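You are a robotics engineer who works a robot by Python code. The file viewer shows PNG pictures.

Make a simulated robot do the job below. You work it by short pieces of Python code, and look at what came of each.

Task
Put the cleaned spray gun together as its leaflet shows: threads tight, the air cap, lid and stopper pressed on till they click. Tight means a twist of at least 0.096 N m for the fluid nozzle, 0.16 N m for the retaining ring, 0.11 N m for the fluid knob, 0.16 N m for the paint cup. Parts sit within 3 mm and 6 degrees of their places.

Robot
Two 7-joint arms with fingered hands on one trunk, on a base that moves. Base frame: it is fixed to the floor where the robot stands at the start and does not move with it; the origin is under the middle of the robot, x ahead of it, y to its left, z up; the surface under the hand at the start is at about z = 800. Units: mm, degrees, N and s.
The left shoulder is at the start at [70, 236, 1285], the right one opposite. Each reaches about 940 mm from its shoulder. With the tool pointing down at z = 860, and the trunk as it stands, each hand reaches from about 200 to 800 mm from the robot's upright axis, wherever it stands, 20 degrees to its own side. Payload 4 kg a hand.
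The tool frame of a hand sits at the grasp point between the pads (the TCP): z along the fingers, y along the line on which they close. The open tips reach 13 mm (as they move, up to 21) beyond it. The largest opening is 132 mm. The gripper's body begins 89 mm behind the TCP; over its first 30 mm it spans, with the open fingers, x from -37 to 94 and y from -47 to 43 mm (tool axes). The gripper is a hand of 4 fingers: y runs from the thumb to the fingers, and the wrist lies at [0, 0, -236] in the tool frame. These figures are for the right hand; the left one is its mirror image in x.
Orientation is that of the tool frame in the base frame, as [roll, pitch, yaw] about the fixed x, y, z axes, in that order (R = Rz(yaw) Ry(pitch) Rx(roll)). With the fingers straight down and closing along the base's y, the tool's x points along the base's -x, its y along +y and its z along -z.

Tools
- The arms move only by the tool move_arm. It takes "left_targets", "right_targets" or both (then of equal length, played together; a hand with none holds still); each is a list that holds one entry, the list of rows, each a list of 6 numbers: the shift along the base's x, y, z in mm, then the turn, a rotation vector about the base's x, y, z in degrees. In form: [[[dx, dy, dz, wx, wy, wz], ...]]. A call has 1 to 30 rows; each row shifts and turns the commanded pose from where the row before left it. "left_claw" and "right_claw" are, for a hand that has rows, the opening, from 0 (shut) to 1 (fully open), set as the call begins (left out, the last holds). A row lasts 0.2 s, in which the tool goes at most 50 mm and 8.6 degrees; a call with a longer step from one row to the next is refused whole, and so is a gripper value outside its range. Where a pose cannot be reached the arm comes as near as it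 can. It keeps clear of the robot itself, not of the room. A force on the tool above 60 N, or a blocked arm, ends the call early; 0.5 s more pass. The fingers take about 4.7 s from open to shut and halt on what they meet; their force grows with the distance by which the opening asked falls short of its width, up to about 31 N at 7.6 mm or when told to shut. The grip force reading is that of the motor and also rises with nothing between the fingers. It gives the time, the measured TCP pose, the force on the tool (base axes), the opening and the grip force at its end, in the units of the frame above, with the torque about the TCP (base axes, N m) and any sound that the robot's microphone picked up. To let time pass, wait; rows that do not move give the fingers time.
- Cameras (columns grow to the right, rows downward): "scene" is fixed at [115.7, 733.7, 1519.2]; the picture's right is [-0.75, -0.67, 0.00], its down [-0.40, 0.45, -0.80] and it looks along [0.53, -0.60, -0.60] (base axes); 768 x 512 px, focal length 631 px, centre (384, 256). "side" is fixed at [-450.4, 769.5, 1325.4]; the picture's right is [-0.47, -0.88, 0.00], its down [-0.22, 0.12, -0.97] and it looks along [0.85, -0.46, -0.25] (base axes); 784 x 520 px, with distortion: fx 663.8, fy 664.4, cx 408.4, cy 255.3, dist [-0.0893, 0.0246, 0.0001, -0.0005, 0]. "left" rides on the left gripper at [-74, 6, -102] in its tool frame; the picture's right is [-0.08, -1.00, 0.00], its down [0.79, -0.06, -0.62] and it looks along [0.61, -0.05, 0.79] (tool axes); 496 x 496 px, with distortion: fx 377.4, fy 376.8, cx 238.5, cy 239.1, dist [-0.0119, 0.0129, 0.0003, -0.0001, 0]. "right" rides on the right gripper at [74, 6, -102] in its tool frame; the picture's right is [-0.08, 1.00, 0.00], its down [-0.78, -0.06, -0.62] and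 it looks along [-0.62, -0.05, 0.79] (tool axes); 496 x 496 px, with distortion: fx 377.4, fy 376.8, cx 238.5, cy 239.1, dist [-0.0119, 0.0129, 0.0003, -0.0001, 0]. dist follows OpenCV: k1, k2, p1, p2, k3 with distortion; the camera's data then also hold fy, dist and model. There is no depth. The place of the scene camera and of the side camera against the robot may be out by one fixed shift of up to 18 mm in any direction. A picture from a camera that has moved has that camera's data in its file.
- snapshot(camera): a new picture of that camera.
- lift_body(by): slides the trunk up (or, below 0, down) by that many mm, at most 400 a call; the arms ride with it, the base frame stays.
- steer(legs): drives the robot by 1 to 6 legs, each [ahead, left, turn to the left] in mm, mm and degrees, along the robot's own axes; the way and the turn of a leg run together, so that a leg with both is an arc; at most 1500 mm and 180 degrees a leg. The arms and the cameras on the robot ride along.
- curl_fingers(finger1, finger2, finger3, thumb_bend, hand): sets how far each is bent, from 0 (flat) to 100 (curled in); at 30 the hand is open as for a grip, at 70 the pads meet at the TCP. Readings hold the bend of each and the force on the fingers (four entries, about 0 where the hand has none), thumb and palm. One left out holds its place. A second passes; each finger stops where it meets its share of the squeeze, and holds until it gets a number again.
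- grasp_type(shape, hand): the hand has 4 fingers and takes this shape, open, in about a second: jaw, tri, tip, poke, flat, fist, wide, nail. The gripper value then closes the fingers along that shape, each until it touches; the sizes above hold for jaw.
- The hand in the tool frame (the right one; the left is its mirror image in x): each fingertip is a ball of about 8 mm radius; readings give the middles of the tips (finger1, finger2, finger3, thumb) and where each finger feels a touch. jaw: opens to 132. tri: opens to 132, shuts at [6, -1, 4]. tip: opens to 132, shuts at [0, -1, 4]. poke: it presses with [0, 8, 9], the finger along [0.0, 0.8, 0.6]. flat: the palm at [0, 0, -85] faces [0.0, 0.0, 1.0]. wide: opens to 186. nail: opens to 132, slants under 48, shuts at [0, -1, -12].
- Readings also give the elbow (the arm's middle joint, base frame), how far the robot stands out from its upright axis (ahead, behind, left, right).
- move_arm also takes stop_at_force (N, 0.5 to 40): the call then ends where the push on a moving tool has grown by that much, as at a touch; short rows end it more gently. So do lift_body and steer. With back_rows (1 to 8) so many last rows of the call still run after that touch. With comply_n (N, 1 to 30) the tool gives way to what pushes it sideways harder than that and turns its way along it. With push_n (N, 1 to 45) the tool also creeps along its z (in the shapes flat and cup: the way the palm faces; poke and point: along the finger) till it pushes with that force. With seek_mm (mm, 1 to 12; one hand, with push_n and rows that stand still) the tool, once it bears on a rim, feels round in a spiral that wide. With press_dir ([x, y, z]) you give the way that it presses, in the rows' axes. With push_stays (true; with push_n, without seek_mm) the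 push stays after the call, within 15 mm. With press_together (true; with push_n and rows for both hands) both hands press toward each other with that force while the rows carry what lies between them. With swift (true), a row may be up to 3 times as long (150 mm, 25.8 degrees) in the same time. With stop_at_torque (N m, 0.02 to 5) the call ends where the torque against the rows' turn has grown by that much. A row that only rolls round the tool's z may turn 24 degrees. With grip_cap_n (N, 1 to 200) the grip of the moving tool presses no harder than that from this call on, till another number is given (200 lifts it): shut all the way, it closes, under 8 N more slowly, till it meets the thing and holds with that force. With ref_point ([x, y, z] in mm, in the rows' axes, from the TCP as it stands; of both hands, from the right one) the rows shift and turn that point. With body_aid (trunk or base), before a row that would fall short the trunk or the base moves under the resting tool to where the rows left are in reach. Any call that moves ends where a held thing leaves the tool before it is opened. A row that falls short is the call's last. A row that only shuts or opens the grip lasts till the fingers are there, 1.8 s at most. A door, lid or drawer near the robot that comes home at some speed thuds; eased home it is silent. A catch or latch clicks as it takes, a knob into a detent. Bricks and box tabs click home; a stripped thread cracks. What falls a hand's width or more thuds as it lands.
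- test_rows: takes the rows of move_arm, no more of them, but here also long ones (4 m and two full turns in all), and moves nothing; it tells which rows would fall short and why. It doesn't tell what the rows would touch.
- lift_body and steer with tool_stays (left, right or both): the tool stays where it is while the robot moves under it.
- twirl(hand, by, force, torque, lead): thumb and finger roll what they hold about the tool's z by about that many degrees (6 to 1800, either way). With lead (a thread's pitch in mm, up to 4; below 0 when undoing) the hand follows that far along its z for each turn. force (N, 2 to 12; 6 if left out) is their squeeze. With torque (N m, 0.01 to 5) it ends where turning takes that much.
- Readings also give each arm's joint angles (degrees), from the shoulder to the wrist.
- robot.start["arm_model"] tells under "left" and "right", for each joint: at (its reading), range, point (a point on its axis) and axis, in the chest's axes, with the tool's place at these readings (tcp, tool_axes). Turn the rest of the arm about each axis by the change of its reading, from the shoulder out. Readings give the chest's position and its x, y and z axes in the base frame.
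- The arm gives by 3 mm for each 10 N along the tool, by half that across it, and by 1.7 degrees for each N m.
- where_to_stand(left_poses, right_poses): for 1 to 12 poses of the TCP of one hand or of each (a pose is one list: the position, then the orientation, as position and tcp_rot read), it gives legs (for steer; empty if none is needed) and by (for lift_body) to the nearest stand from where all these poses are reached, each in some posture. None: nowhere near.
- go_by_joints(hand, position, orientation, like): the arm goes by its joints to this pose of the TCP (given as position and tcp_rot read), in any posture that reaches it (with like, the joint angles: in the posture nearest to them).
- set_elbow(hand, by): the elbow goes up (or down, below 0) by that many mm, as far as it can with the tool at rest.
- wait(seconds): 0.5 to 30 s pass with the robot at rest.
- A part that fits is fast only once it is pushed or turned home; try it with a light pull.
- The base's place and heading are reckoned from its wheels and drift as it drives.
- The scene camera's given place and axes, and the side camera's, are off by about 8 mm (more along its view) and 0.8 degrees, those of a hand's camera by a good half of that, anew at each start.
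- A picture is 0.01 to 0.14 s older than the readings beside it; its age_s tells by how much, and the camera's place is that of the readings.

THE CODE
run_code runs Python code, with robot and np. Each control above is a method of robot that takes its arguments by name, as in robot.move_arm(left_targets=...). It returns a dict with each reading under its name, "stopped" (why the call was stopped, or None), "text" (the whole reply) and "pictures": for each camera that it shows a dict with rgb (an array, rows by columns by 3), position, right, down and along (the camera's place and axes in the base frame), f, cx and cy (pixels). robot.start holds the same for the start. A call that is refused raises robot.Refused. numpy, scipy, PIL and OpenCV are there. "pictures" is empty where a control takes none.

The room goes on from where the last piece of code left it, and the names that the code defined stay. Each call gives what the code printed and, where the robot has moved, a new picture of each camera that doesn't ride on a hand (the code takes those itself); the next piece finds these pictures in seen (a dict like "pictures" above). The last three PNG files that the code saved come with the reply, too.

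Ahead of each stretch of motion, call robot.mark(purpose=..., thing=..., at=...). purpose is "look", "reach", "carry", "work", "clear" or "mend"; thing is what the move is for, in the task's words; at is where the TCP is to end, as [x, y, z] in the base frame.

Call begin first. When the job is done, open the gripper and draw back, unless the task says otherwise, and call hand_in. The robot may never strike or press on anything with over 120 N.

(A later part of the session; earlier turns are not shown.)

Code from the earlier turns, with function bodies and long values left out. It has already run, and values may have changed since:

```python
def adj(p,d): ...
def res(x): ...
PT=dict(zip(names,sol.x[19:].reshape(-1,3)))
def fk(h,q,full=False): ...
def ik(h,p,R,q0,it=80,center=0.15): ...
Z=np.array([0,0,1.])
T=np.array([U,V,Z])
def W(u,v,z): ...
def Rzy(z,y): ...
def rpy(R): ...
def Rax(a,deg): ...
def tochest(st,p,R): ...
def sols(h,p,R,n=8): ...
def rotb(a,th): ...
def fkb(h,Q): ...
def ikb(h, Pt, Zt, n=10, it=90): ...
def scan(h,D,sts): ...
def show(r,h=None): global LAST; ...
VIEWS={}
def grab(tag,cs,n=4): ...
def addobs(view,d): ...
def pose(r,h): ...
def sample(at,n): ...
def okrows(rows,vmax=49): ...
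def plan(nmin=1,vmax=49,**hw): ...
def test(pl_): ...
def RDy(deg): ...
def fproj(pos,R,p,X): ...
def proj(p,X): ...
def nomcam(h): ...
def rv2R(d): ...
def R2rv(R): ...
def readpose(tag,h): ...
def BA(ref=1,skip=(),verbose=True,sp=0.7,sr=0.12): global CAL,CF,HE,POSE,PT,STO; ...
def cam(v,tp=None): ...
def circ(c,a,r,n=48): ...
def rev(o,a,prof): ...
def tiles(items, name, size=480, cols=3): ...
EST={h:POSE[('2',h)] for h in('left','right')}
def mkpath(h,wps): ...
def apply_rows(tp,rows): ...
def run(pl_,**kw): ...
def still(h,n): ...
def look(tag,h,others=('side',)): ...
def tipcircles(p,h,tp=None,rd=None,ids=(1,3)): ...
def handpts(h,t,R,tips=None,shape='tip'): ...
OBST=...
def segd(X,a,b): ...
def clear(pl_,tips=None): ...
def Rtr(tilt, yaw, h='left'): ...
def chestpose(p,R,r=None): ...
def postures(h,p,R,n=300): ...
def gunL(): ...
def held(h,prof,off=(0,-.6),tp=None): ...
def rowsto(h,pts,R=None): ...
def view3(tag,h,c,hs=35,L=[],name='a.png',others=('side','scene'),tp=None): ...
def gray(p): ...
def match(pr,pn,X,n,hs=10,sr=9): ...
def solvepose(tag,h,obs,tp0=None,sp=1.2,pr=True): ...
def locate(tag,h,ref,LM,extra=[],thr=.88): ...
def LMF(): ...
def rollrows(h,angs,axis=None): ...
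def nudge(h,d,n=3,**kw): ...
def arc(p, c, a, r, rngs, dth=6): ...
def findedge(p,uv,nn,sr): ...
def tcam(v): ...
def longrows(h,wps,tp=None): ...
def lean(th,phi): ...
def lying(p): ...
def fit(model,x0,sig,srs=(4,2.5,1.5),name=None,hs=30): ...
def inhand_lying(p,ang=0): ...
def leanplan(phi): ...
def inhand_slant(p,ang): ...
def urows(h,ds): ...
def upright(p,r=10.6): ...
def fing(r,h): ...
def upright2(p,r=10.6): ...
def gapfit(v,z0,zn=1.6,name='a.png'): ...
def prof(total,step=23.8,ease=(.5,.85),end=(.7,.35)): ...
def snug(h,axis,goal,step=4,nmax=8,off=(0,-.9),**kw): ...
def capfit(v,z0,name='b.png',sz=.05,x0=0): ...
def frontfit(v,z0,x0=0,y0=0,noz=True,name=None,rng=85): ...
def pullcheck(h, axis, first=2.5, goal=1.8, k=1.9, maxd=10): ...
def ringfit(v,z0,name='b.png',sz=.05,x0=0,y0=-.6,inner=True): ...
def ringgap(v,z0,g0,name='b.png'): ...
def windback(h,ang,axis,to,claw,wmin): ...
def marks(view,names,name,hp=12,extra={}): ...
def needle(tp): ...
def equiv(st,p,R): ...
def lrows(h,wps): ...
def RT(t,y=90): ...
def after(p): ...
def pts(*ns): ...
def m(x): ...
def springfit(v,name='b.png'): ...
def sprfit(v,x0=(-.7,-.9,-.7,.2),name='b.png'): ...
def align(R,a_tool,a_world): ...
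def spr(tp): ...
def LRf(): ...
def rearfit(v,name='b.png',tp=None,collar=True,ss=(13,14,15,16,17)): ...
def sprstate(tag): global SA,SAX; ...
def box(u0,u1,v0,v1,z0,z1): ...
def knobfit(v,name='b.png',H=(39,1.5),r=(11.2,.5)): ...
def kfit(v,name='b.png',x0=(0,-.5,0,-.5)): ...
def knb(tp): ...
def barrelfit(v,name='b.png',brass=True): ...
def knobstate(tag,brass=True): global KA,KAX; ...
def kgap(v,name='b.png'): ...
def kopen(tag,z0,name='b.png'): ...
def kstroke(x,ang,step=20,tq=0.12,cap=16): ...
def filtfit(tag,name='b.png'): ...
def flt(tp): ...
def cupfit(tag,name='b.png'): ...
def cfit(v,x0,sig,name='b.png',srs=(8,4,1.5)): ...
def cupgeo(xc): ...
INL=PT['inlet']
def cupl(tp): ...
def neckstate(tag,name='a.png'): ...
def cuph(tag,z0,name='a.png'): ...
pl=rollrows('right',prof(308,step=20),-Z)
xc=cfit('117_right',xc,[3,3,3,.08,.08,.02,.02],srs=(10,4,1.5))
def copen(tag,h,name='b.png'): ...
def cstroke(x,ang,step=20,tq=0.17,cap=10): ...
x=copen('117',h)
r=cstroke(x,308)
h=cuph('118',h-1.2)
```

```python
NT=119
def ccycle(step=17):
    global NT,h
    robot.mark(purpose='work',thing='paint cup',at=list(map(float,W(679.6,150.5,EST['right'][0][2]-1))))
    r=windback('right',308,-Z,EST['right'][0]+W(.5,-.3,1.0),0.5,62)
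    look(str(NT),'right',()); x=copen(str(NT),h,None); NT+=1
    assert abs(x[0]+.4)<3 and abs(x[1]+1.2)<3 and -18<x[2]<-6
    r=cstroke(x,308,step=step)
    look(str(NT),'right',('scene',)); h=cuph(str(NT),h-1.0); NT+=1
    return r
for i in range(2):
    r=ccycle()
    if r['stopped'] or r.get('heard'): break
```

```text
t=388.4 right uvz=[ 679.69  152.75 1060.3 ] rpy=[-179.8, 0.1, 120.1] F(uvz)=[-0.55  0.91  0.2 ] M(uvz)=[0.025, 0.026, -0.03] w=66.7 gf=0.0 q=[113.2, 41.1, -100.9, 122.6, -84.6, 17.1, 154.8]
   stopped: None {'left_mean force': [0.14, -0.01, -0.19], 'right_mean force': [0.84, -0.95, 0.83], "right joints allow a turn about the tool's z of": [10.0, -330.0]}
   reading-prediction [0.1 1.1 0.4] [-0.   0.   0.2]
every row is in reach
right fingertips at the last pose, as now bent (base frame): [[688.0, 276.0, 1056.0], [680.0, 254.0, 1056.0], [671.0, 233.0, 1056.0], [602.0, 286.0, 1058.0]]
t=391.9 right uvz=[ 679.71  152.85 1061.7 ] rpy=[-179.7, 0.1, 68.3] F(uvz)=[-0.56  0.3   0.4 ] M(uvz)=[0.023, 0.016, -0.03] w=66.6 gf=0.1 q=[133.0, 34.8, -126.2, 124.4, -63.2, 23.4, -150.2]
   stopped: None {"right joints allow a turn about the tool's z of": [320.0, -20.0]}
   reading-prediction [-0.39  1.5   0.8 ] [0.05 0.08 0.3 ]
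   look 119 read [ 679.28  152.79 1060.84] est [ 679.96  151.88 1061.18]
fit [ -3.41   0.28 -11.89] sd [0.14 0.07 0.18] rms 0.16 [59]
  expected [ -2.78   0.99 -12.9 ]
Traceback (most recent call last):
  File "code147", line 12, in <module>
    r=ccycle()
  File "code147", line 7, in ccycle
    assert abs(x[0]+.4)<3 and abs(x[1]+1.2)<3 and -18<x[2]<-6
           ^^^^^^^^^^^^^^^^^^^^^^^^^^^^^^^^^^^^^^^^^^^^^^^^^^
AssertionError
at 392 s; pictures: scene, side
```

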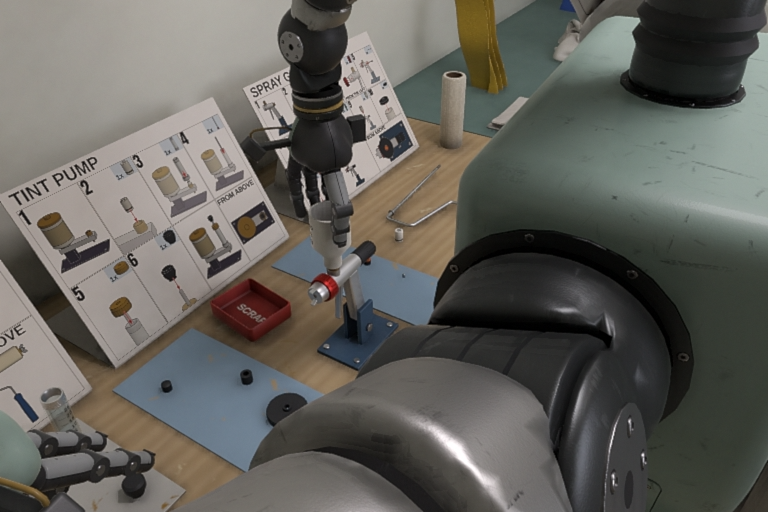

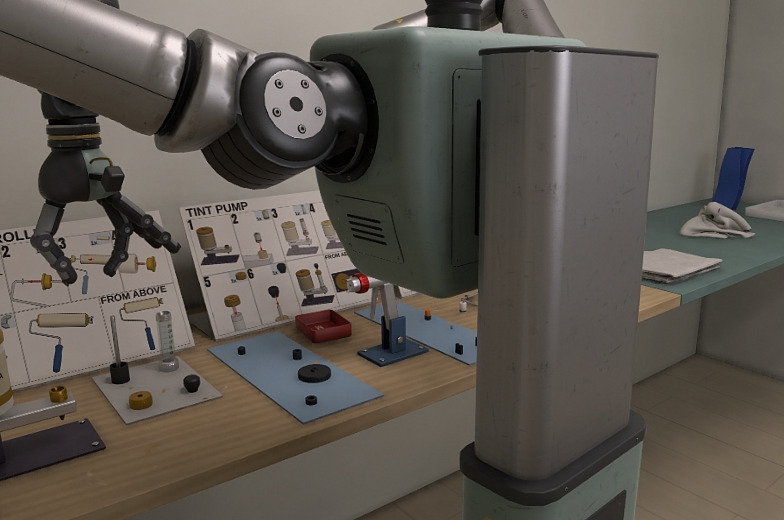

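```python
x2=np.array([(x[0]+.4)*1.25-.4,(x[1]+1.2)*1.25-1.2,x[2]])
r=cstroke(x2,308,step=17)
look(str(NT),'right',('scene',)); h=cuph(str(NT),h-1.0); NT+=1
def ccycle(step=17):
    global NT,h
    robot.mark(purpose='work',thing='paint cup',at=list(map(float,W(679.6,150.5,EST['right'][0][2]-1))))
    r=windback('right',308,-Z,EST['right'][0]+W(.2,-1.1,0.8),0.5,62)
    look(str(NT),'right',()); x=copen(str(NT),h,None); NT+=1
    assert abs(x[0]+.4)<4 and abs(x[1]+1.2)<4 and -18<x[2]<-6
    r=cstroke(x,308,step=step)
    look(str(NT),'right',('scene',)); h=cuph(str(NT),h-1.0); NT+=1
    return r
if not(r['stopped'] or r.get('heard')): r=ccycle(15)
```

```text
t=393.5 right uvz=[ 678.94  153.09 1060.9 ] rpy=[-179.8, 0.1, 68.2] F(uvz)=[ 1.12 -1.12 -0.3 ] M(uvz)=[0.016, -0.023, -0.03] w=44.0 gf=6.2 q=[133.2, 34.9, -126.0, 124.8, -63.2, 23.4, -149.6]
   stopped: None {'left_mean force': [-0.12, 0.01, 0.07], 'right_mean force': [0.48, -0.21, -0.04], 'right_touch': [[16.7, 19.6, 6.0], None, [-18.3, 22.0, 5.1], None], "right joints allow a turn about the tool's z of": [320.0, -20.0]}
   reading-prediction [ 0.66  1.44 -0.28] [-0.03 -0.04  0.05]
   meanF uvz [ 0.44 -0.29 -0.04]
t=394.3 right uvz=[ 678.86  153.21 1060.7 ] rpy=[-179.9, 0.1, 68.2] F(uvz)=[1.06 0.22 0.2 ] M(uvz)=[-0.066, -0.029, -0.01] w=41.6 gf=10.8 q=[133.2, 34.9, -126.0, 124.9, -63.2, 23.3, -149.6]
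   stopped: None {'left_mean force': [-0.06, -0.02, 0.22], 'right_mean force': [0.79, 0.11, 0.17], 'right_touch': [[18.7, 18.9, 5.4], [-0.5, 28.4, 5.1], [-19.9, 22.4, 5.3], [0.1, -24.1, 3.4]], "right joints allow a turn about the tool's z of": [320.0, -20.0]}
   reading-prediction [ 0.51  1.42 -0.45] [-0.07 -0.11  0.03]
   tips [[22.7, 21.1, 4.7], [-0.2, 34.5, 4.3], [-23.8, 26.1, 4.9], [-0.1, -30.5, 3.8]] [61.0, 54.0, 58.0, 57.0] [2.5, 3.3, 3.4, 0.1, 8.7, 0.1]
t=398.8 right uvz=[ 676.95  151.62 1060.3 ] rpy=[-179.6, 0.2, 120.1] F(uvz)=[-2.46 -2.4   1.5 ] M(uvz)=[-0.023, -0.016, 0.01] w=42.0 gf=9.7 q=[113.0, 41.1, -100.5, 123.0, -84.9, 17.2, 155.3]
   stopped: None {'right_touch': [[17.7, 18.4, 4.3], [-0.4, 26.3, 4.8], [-19.8, 21.3, 4.9], [0.1, -24.8, 2.5]], "right joints allow a turn about the tool's z of": [10.0, -330.0]}
   reading-prediction [-1.45 -0.31 -0.81] [-0.18  0.19 -0.09]
   look 120 read [ 676.75  151.48 1059.37] est [ 676.95  151.62 1060.3 ]
fit [-10.81] sd [0.46] rms 0.09 [19]
   neck end against inlet top -10.8
t=401.4 right uvz=[ 676.48  151.3  1060.2 ] rpy=[-179.6, 0.2, 120.1] F(uvz)=[-0.39  0.68  0.4 ] M(uvz)=[-0.01, 0.002, -0.02] w=65.6 gf=0.1 q=[113.2, 41.2, -100.7, 123.2, -84.8, 17.2, 155.4]
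   stopped: None {'left_mean force': [0.15, 0.04, -0.03], 'right_mean force': [-0.49, -0.4, -0.1], "right joints allow a turn about the tool's z of": [10.0, -330.0]}
   reading-prediction [-0.46 -0.32 -0.1 ] [0. 0. 0.]
every row is in reach
right fingertips at the last pose, as now bent (base frame): [[687.0, 276.0, 1056.0], [679.0, 254.0, 1056.0], [669.0, 233.0, 1056.0], [601.0, 286.0, 1057.0]]
t=404.8 right uvz=[ 676.52  153.22 1061.3 ] rpy=[-180.0, 0.2, 68.1] F(uvz)=[-0.71 -0.58 -0.5 ] M(uvz)=[0.037, 0.034, -0.04] w=65.6 gf=0.0 q=[133.6, 34.7, -126.4, 125.1, -63.0, 23.4, -149.2]
   stopped: None {"right joints allow a turn about the tool's z of": [320.0, -20.0]}
   reading-prediction [-0.62  2.7   0.2 ] [-0.21 -0.34  0.  ]
   look 121 read [ 676.81  152.78 1061.59] est [ 676.93  151.46 1061.17]
fit [ -1.7    3.16 -10.19] sd [0.14 0.07 0.18] rms 0.16 [58]
  expected [ -1.47   3.13 -10.91]
Traceback (most recent call last):
  File "code148", line 13, in <module>
    if not(r['stopped'] or r.get('heard')): r=ccycle(15)
                                              ~~~~~~^^^^
  File "code148", line 9, in ccycle
    assert abs(x[0]+.4)<4 and abs(x[1]+1.2)<4 and -18<x[2]<-6
           ^^^^^^^^^^^^^^^^^^^^^^^^^^^^^^^^^^^^^^^^^^^^^^^^^^
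AssertionError
at 405 s; pictures: scene, side, a.png
```

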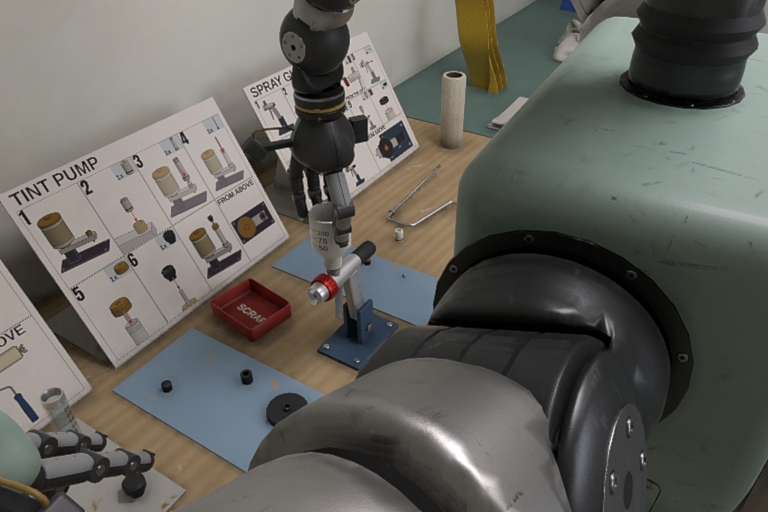

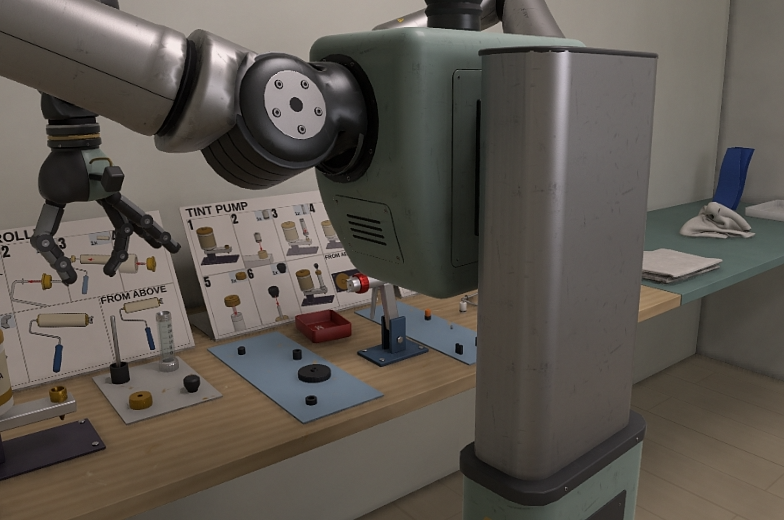

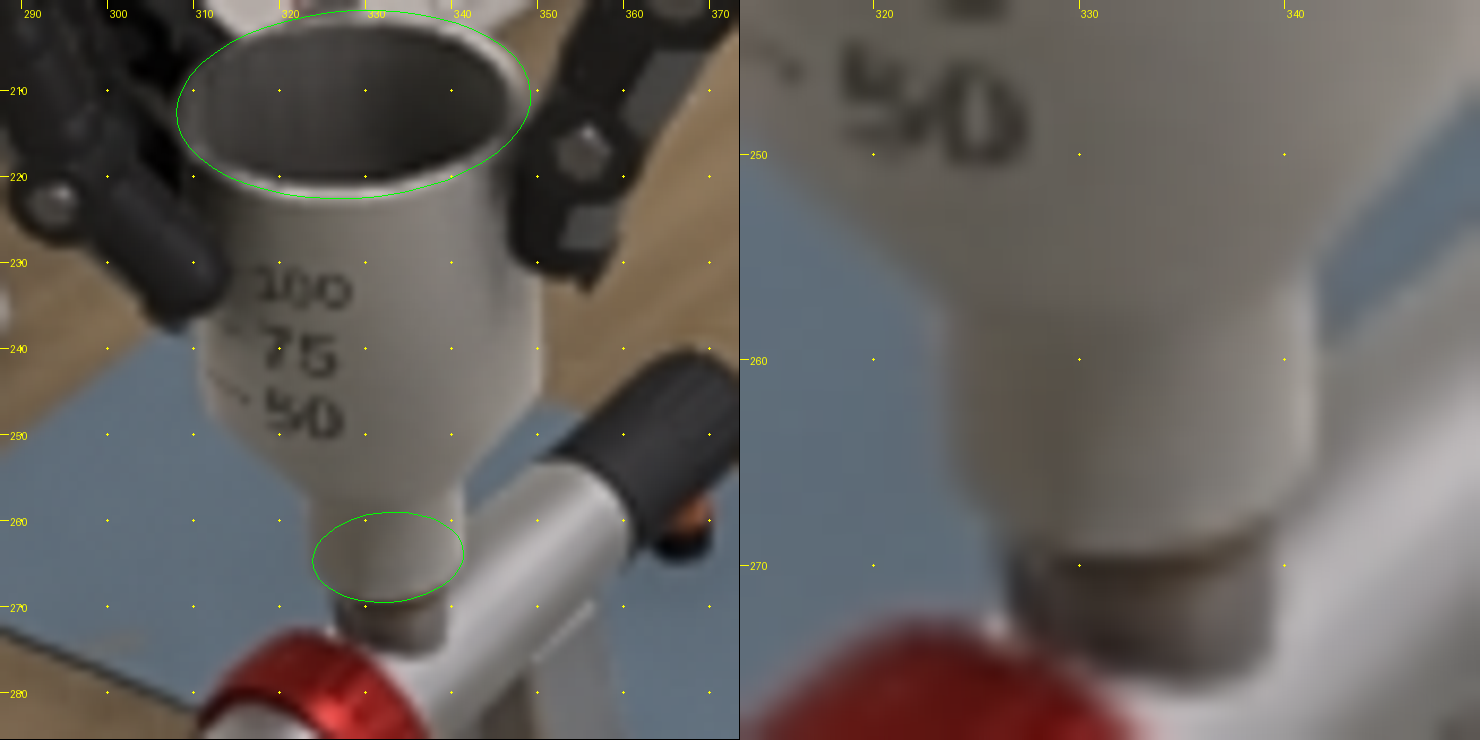

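```python
robot.mark(purpose='work',thing='paint cup',at=list(map(float,W(679.8,149.8,1060))))
r=nudge('right',(3.0,-3.3,0),n=1)
look(str(NT),'right',()); x=copen(str(NT),h,'b.png'); NT+=1
print(x)
```

```text
t=405.5 right uvz=[ 680.04  150.76 1061.9 ] rpy=[-180.0, 0.3, 68.0] F(uvz)=[-1.16  0.31 -0.1 ] M(uvz)=[0.018, -0.013, -0.02] w=65.6 gf=0.2 q=[133.6, 34.9, -126.8, 124.5, -63.1, 23.5, -150.1]
   stopped: None {"right joints allow a turn about the tool's z of": [320.0, -20.0]}
   reading-prediction [0.11 2.59 0.73] [-0.19 -0.12 -0.1 ]
   look 122 read [ 680.    149.7  1061.48] est [ 679.94  148.42 1061.24]
fit [ -1.01  -1.65 -10.33] sd [0.14 0.07 0.18] rms 0.15 [60]
  expected [ -0.58  -1.21 -11.02]
[ -1.01  -1.65 -10.33]
at 405 s; pictures: scene, side, b.png
```

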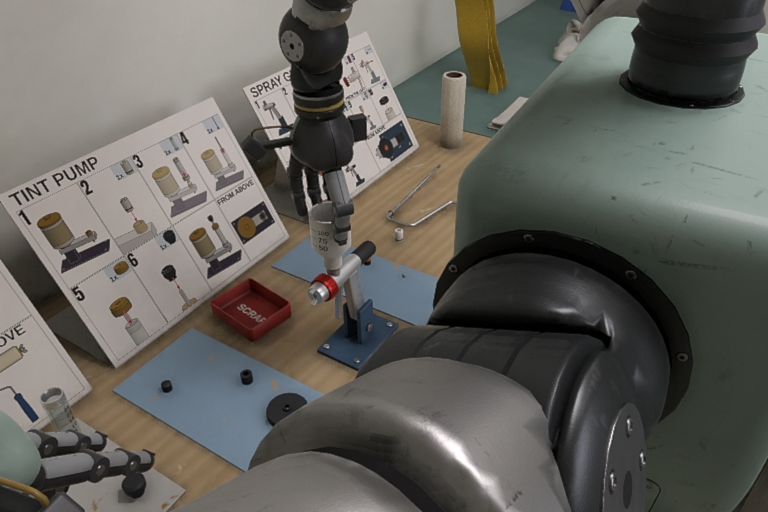

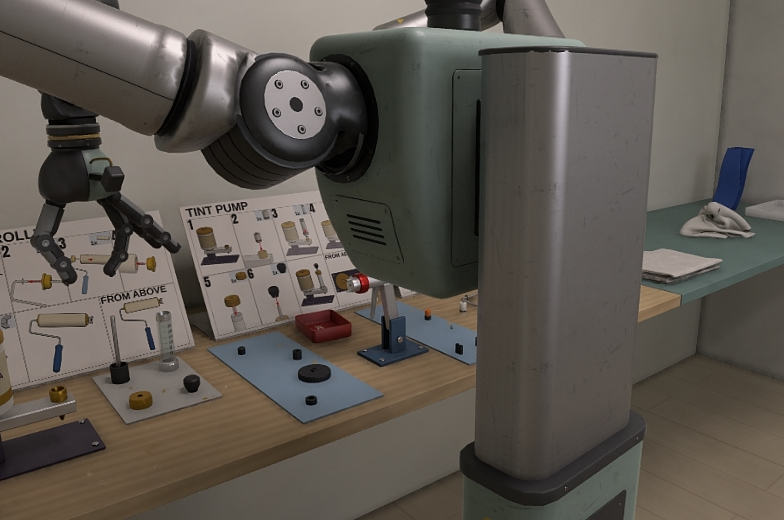

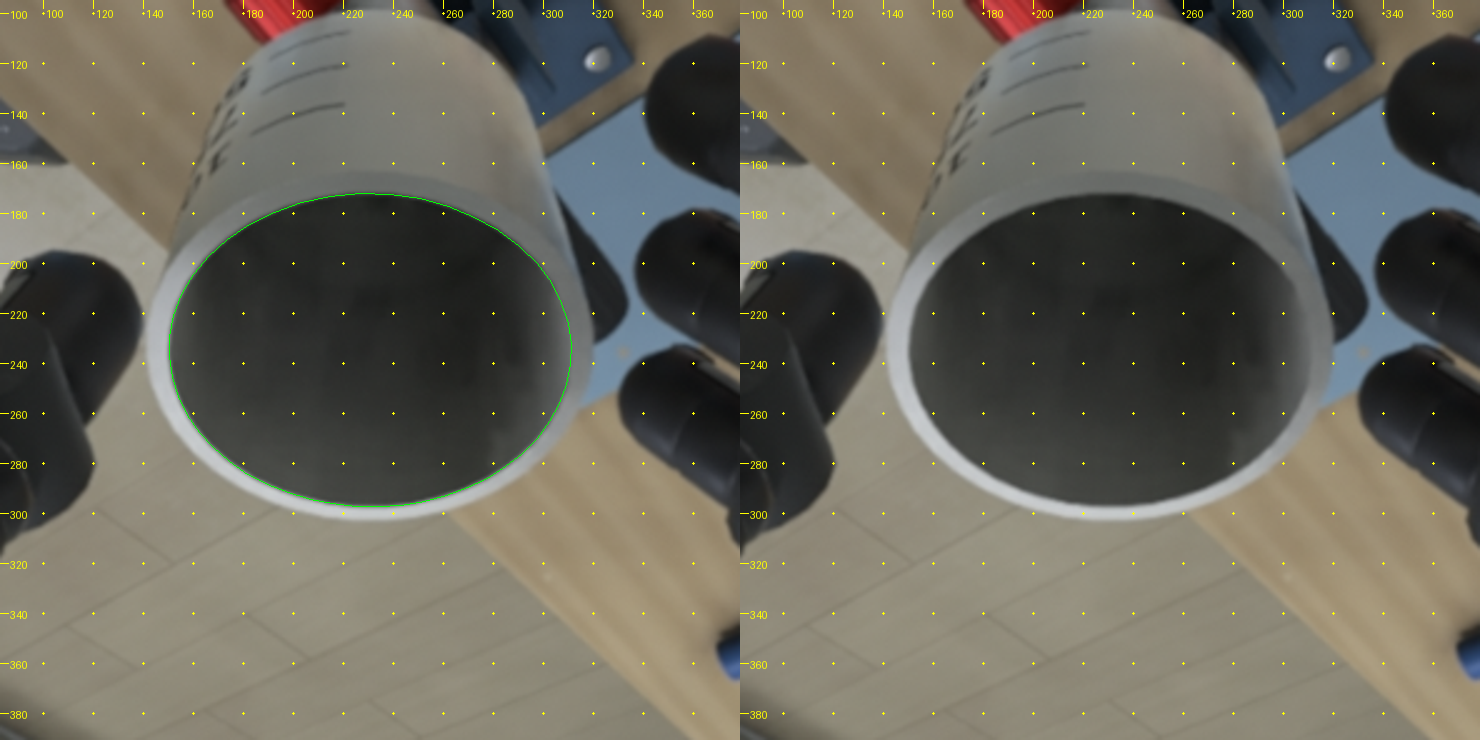

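```python
EST['right']=(readpose('122','right')[0],EST['right'][1])
r=cstroke([-.4,-1.2,-10.3],308,step=15)
look(str(NT),'right',('scene',)); h=cuph(str(NT),h-0.7); NT+=1
```

```text
t=408.6 right uvz=[ 680.14  150.74 1061.7 ] rpy=[179.9, 0.2, 67.9] F(uvz)=[0.51 0.01 0.1 ] M(uvz)=[0.005, -0.031, 0.0] w=42.2 gf=9.5 q=[133.6, 34.9, -126.8, 124.5, -63.1, 23.4, -149.9]
   stopped: None {'left_mean force': [-0.05, 0.02, 0.03], 'right_mean force': [0.3, -0.08, 0.12], 'right_touch': [[18.4, 15.9, 4.3], [1.0, 25.5, 5.1], [-18.8, 17.4, 5.5], [-1.0, -27.9, 2.8]], "right joints allow a turn about the tool's z of": [320.0, -20.0]}
   reading-prediction [0.14 1.04 0.22] [-0.06 -0.2  -0.15]
   meanF uvz [ 0.28 -0.13  0.12]
   tips [[24.1, 20.3, 4.4], [0.1, 32.2, 5.2], [-23.1, 21.1, 4.2], [-0.4, -34.9, 3.9]] [63.0, 56.0, 62.0, 54.0] [2.6, 2.8, 3.2, 0.0, 8.7, 0.0]
t=411.6 right uvz=[ 676.79  147.89 1059.6 ] rpy=[179.7, -0.3, -85.1] F(uvz)=[-0.69 -0.99 -0.5 ] M(uvz)=[0.015, 0.028, -0.28] w=41.8 gf=10.2 q=[122.0, 40.0, -111.5, 124.1, -76.6, 19.8, 1.1]
   stopped: stopped in row 13 (right hand): the torque grew by the amount asked; the commanded pose is now the measured one {'right_touch': [[18.3, 16.4, 4.9], [0.9, 24.8, 4.6], [-18.0, 16.9, 4.9], [-1.1, -27.8, 2.7]], "right joints allow a turn about the tool's z of": [170.0, -170.0], 'stopped in row 13 (right hand)': 'the torque grew by the amount asked; the commanded pose is now the measured one'}
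   reading-prediction [-3.23 -1.91 -1.91] [  0.32   0.77 154.92]
   look 123 read [ 677.    148.4  1060.16] est [ 676.79  147.89 1059.6 ]
fit [-11.18] sd [0.49] rms 0.17 [18]
   neck end against inlet top -11.2
at 412 s; pictures: scene, side, a.png
```

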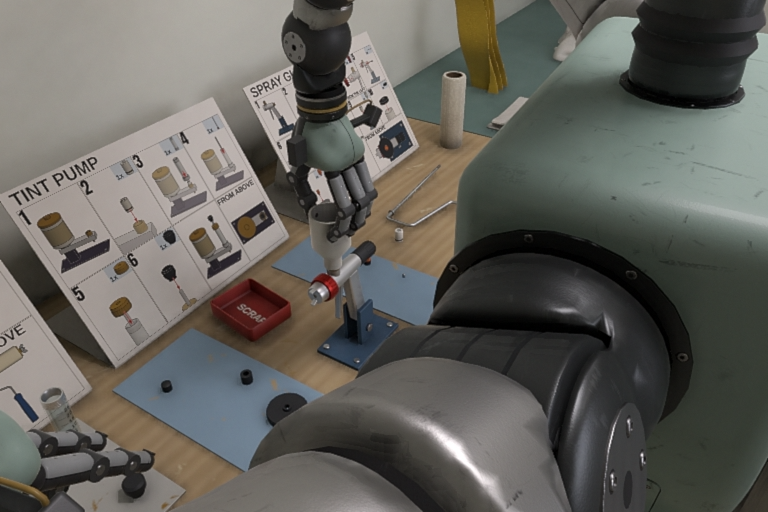

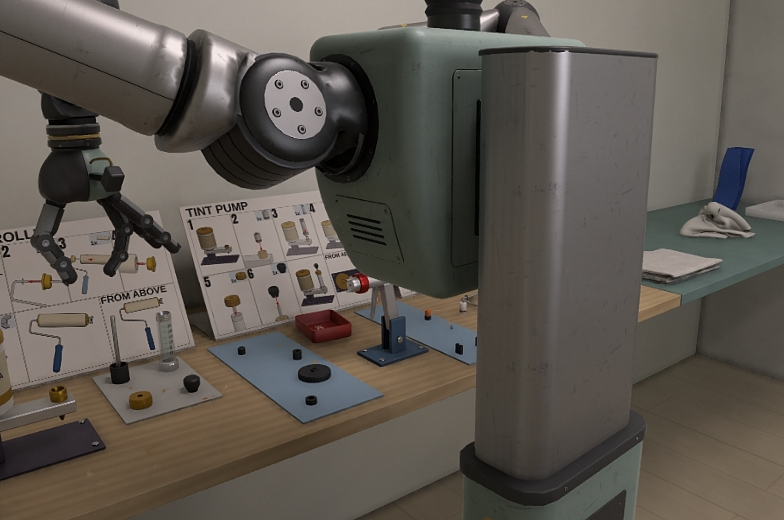

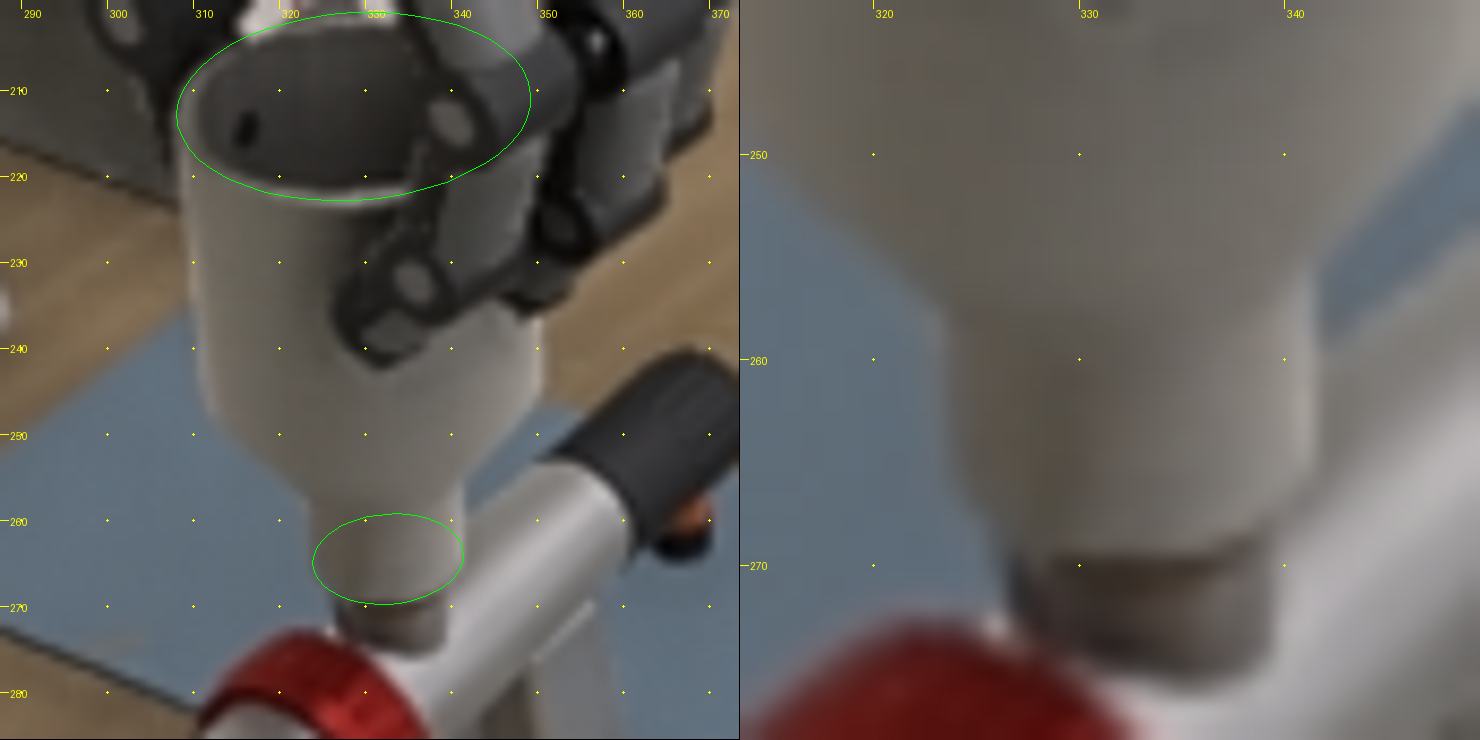

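```python
r=snug('right',-Z,0.22,step=3,nmax=8,off=(-.6,-1.4))
```

```text
t=412.4 turned 2.0 torque 0.050 F=[-1.63 -1.13 -0.2 ] w=41.8 gf=10.3 None None [[17.8, 16.0, 5.5], [1.0, 25.1, 5.1], [-19.4, 17.5, 4.9], [-0.3, -28.5, 3.3]]
  t=413.1 turned 4.6 torque 0.290 F=[-0.28 -0.97 -0.1 ] w=41.8 gf=10.1 None None [[18.0, 14.5, 6.0], [-0.3, 23.3, 4.9], [-20.3, 17.4, 5.0], [0.0, -28.0, 2.3]]
at 413 s; pictures: scene, side
```

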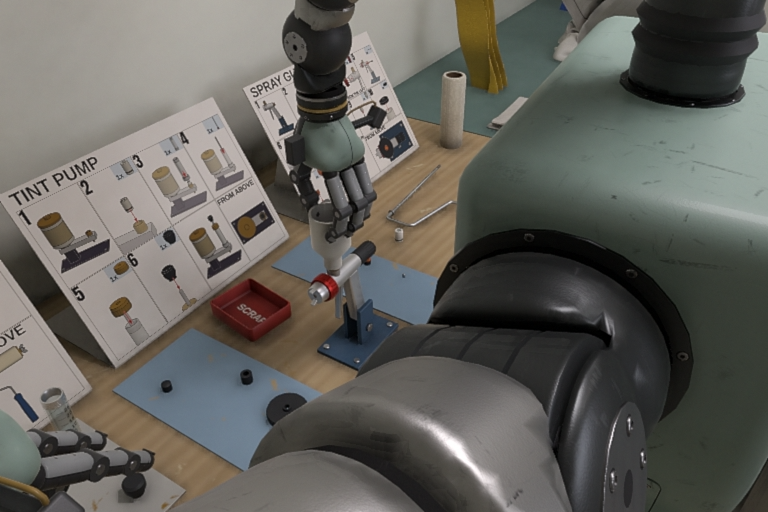

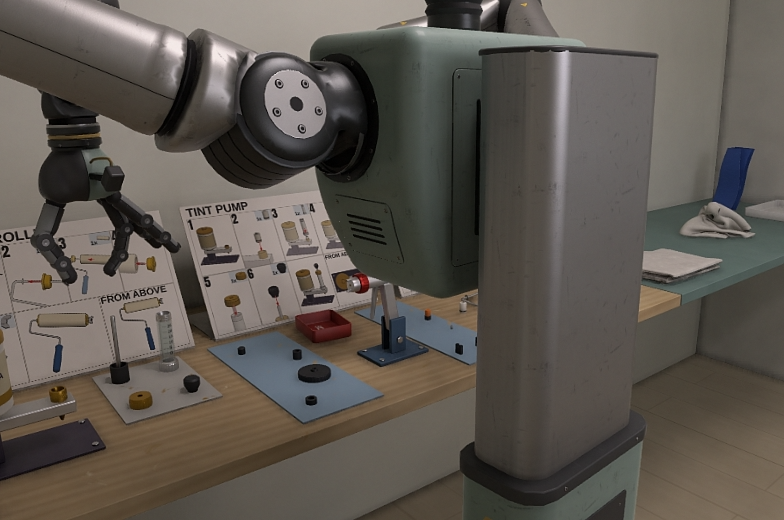

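```python
print(OBST)
c=PT['lid']; print(T@c)
L=[]
for k in VIEWS:
    try:
        p=cam(k); d=(c-np.array(p['position']))@np.array(p['along'])
        if d>30:
            uv=proj(p,c); uv=np.ravel(uv); H_,W_=p['rgb'].shape[:2]
            if 10<uv[0]<W_-10 and 10<uv[1]<H_-10 and ('right' in k or 'left' in k): L.append((round(d),k,uv.round()))
    except Exception as e: print(k,e)
print(sorted(L,key=lambda a:a[0]))
```

```text
{'barrel': (array([640.43, 277.8 , 960.3 ]), array([651.05, 218.75, 960.3 ]), 15), 'inlet': (array([641.71, 267.87, 960.  ]), array([ 641.71,  267.87, 1003.  ]), 9), 'grip': (array([647.51, 238.43, 950.  ]), array([651.94, 213.83, 830.  ]), 20), 'trigger': (array([643.61, 260.08, 950.  ]), array([641.84, 269.93, 895.  ]), 6), 'lid': (array([617.6 , 393.38, 790.  ]), array([617.6 , 393.38, 791.  ]), 36), 'filter': (array([709.11, 395.83, 803.  ]), array([709.11, 395.83, 815.  ]), 9), 'stopper': (array([781.54,  61.06, 803.  ]), array([781.54,  61.06, 822.  ]), 7), 'tray': (array([772.3 , 225.32, 803.  ]), array([827.92, 311.54, 803.  ]), 45), 'nozzle': (array([638.52, 285.59, 960.  ]), array([634.27, 309.21, 960.  ]), 18), 'tail': (array([652.18, 210.52, 959.9 ]), array([656.08, 188.87, 959.9 ]), 13), 'plates': (array([651.27, 214.72, 810.  ]), array([651.27, 214.72, 862.  ]), 24)}
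[676.4  278.68 818.84]
[(127, '12_left', array([ 24., 197.])), (127, '13_left', array([ 14., 194.])), (155, '11_left', array([ 59., 166.])), (186, '23_left', array([353., 361.])), (189, '3_left', array([320., 375.])), (189, '4_left', array([318., 372.])), (192, '22_left', array([405., 240.])), (193, '20_left', array([403., 231.])), (194, '21_left', array([404., 232.])), (198, '19_left', array([406., 219.])), (205, '24_left', array([339., 325.])), (209, '5_left', array([312., 330.])), (213, '15_left', array([469., 434.])), (214, '16_left', array([469., 433.])), (219, '14_left', array([463., 416.])), (246, '2_left', array([299., 279.])), (278, '106_right', array([395.,  61.])), (278, '107_right', array([396.,  62.])), (278, '108_right', array([396.,  64.])), (296, '105_right', array([381.,  55.])), (345, '97_right', array([353., 142.])), (346, '95_right', array([353., 142.])), (361, '90_right', array([330., 162.])), (361, '91_right', array([331., 162.])), (363, '92_right', array([323., 170.])), (364, '70_right', array([255., 302.])), (364, '93_right', array([321., 170.])), (365, '69_right', array([254., 303.])), (368, '68_right', array([254., 303.])), (370, '89_right', array([329., 155.])), (371, '94_right', array([298., 182.])), (371, '96_right', array([297., 182.])), (371, '98_right', array([298., 184.])), (378, '99_right', array([206., 202.])), (379, '100_right', array([231., 203.])), (384, '71_left', array([275., 107.])), (389, '88_right', array([319., 146.])), (392, '123_right', array([257., 186.])), (408, '67_right', array([258., 342.])), (416, '66_right', array([258., 355.])), (435, '1_left', array([204.,  13.])), (537, '71_right', array([320., 329.])), (666, '2_right', array([211., 384.])), (666, '19_right', array([211., 385.])), (666, '20_right', array([212., 385.])),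 (666, '21_right', array([212., 385.])), (666, '22_right', array([212., 385.])), (666, '43_right', array([212., 385.])), (667, '6_right', array([212., 385.])), (667, '10_right', array([211., 385.])), (667, '11_right', array([212., 385.])), (667, '39_right', array([212., 386.]))]
at 413 s; pictures: none, as the robot has not moved
```

```python
look(str(NT),'right',('scene','side')); tg=str(NT); NT+=1
c=PT['lid']-6*Z
tiles([(cam(k),c,42,[],0.55) for k in ['23_left','3_left','22_left','11_left',tg+'_right',tg+'_side']],'a.png',size=490,cols=3)
```

```text
look 124 read [ 675.93  147.91 1060.29] est [ 676.57  147.83 1059.6 ]
at 413 s; pictures: a.png
```

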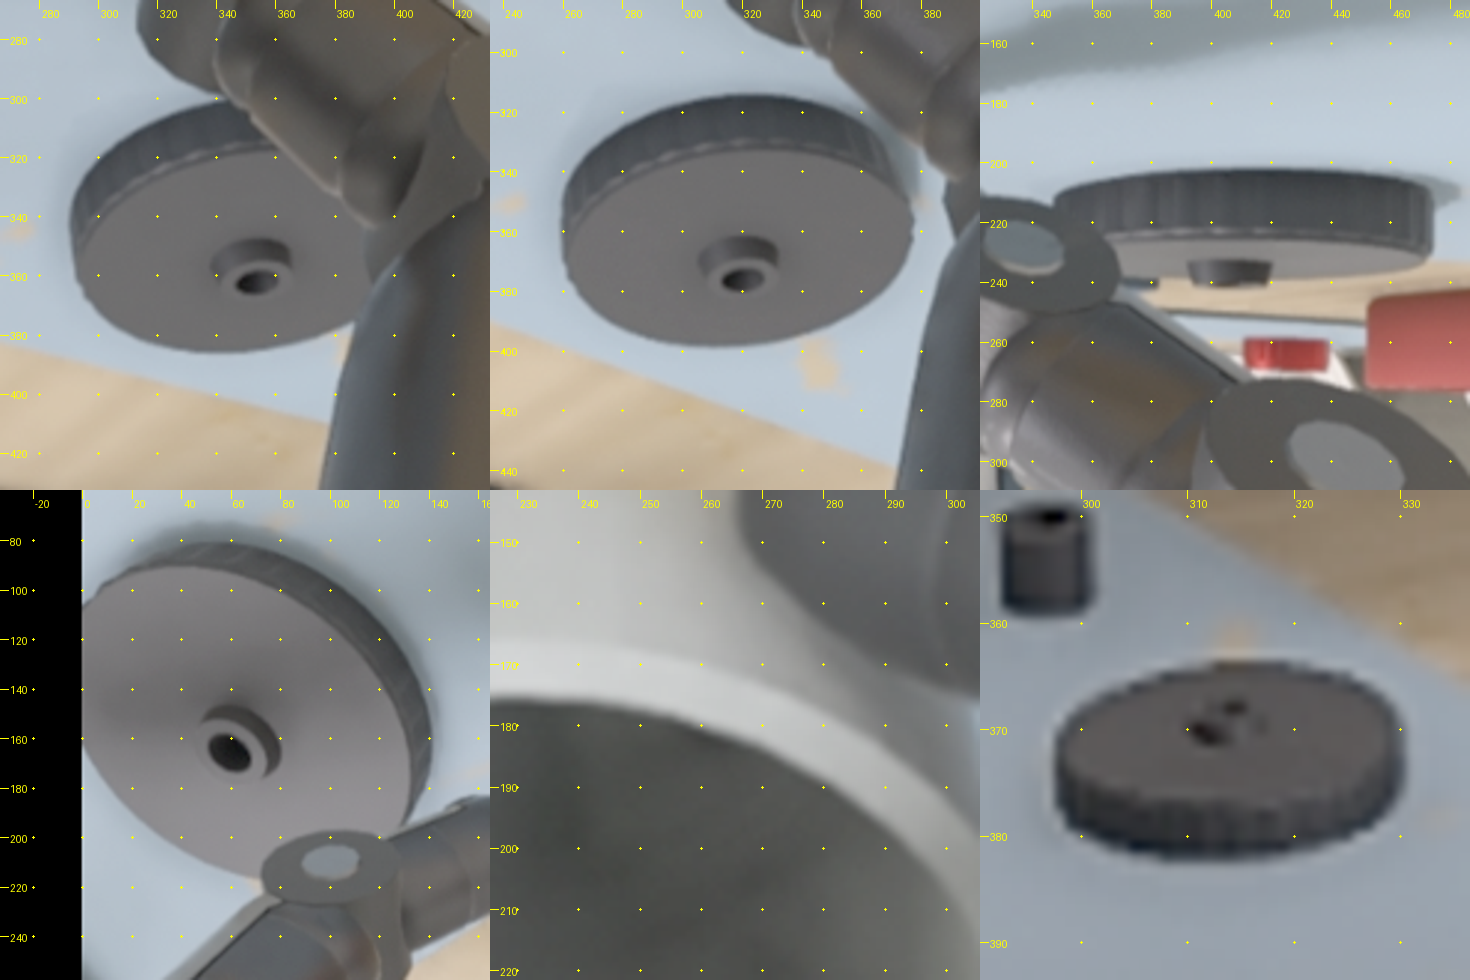

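```python
c=PT['lid']
p3,p11,p22,p23=[cam(k) for k in ['3_left','11_left','22_left','23_left']]
def lm(x):
    Ro,hb,ht,rb,rh=x[:5]; out=[]
    for i,(p,rg) in enumerate([(p3,[(100,260),(-40,40)]),(p11,[(-50,50)]),(p22,[(-30,30)]),(p23,[(150,210)])]):
        o=c+x[5+3*i:8+3*i]
        out+=[(p,o-hb*Z,Z,Ro,rg)]
        if p is not p23: out+=[(p,o-(hb+ht)*Z,Z,Ro,[(-45,45)])]
        if p is not p22: out+=[(p,o,Z,rh,[(0,354)]),(p,o,Z,rb,[(-70,70)])]
        out+=[(p,o-hb*Z,Z,rb,[(-70,70)])]
    return out
x=fit(lm,[30,4.5,11,6.5,3.5]+[0]*12,[2,1,1,1,1]+[.7]*12,srs=(4,3,2,1.5),name='a.png',hs=38)
s=PT['stopper']; L=[]
for k in VIEWS:
    p=cam(k); d=(s-np.array(p['position']))@np.array(p['along'])
    if d>30:
        uv=np.ravel(proj(p,s)); H_,W_=p['rgb'].shape[:2]
        if 15<uv[0]<W_-15 and 15<uv[1]<H_-15 and ('right' in k or 'left' in k): L.append((round(d),k))
L.sort(); print(L[:30])
tiles([(cam(k),s-8*Z,20,[],0.7) for d,k in L[:24:2]],'b.png',size=370,cols=4)
```

```text
fit [29.48  4.56 10.76  6.21  3.58  0.48 -0.18  0.42  0.2  -0.05  0.39  0.36 -0.04  1.4   0.33 -0.34  0.66] sd [0.14 0.09 0.15 0.08 0.04 0.44 0.28 0.32 0.35 0.1  0.46 0.56 0.61 0.15 0.46 0.34 0.36] rms 0.25 [41, 16, 60, 24, 24, 4, 16, 60, 24, 23, 11, 16, 24, 10, 60, 24, 24]
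[(180, '41_left'), (181, '40_left'), (202, '42_left'), (212, '39_left'), (315, '71_right'), (370, '56_left'), (371, '58_left'), (377, '54_left'), (378, '53_left'), (383, '114_right'), (383, '115_right'), (384, '122_right'), (384, '35_left'), (385, '119_right'), (385, '121_right'), (385, '33_left'), (386, '117_right'), (390, '113_right'), (392, '61_left'), (403, '59_left'), (403, '60_left'), (404, '57_left'), (405, '112_right'), (405, '36_left'), (405, '55_left'), (407, '52_left'), (409, '45_left'), (410, '44_left'), (410, '46_left'), (410, '7_left')]
at 413 s; pictures: a.png, b.png
```

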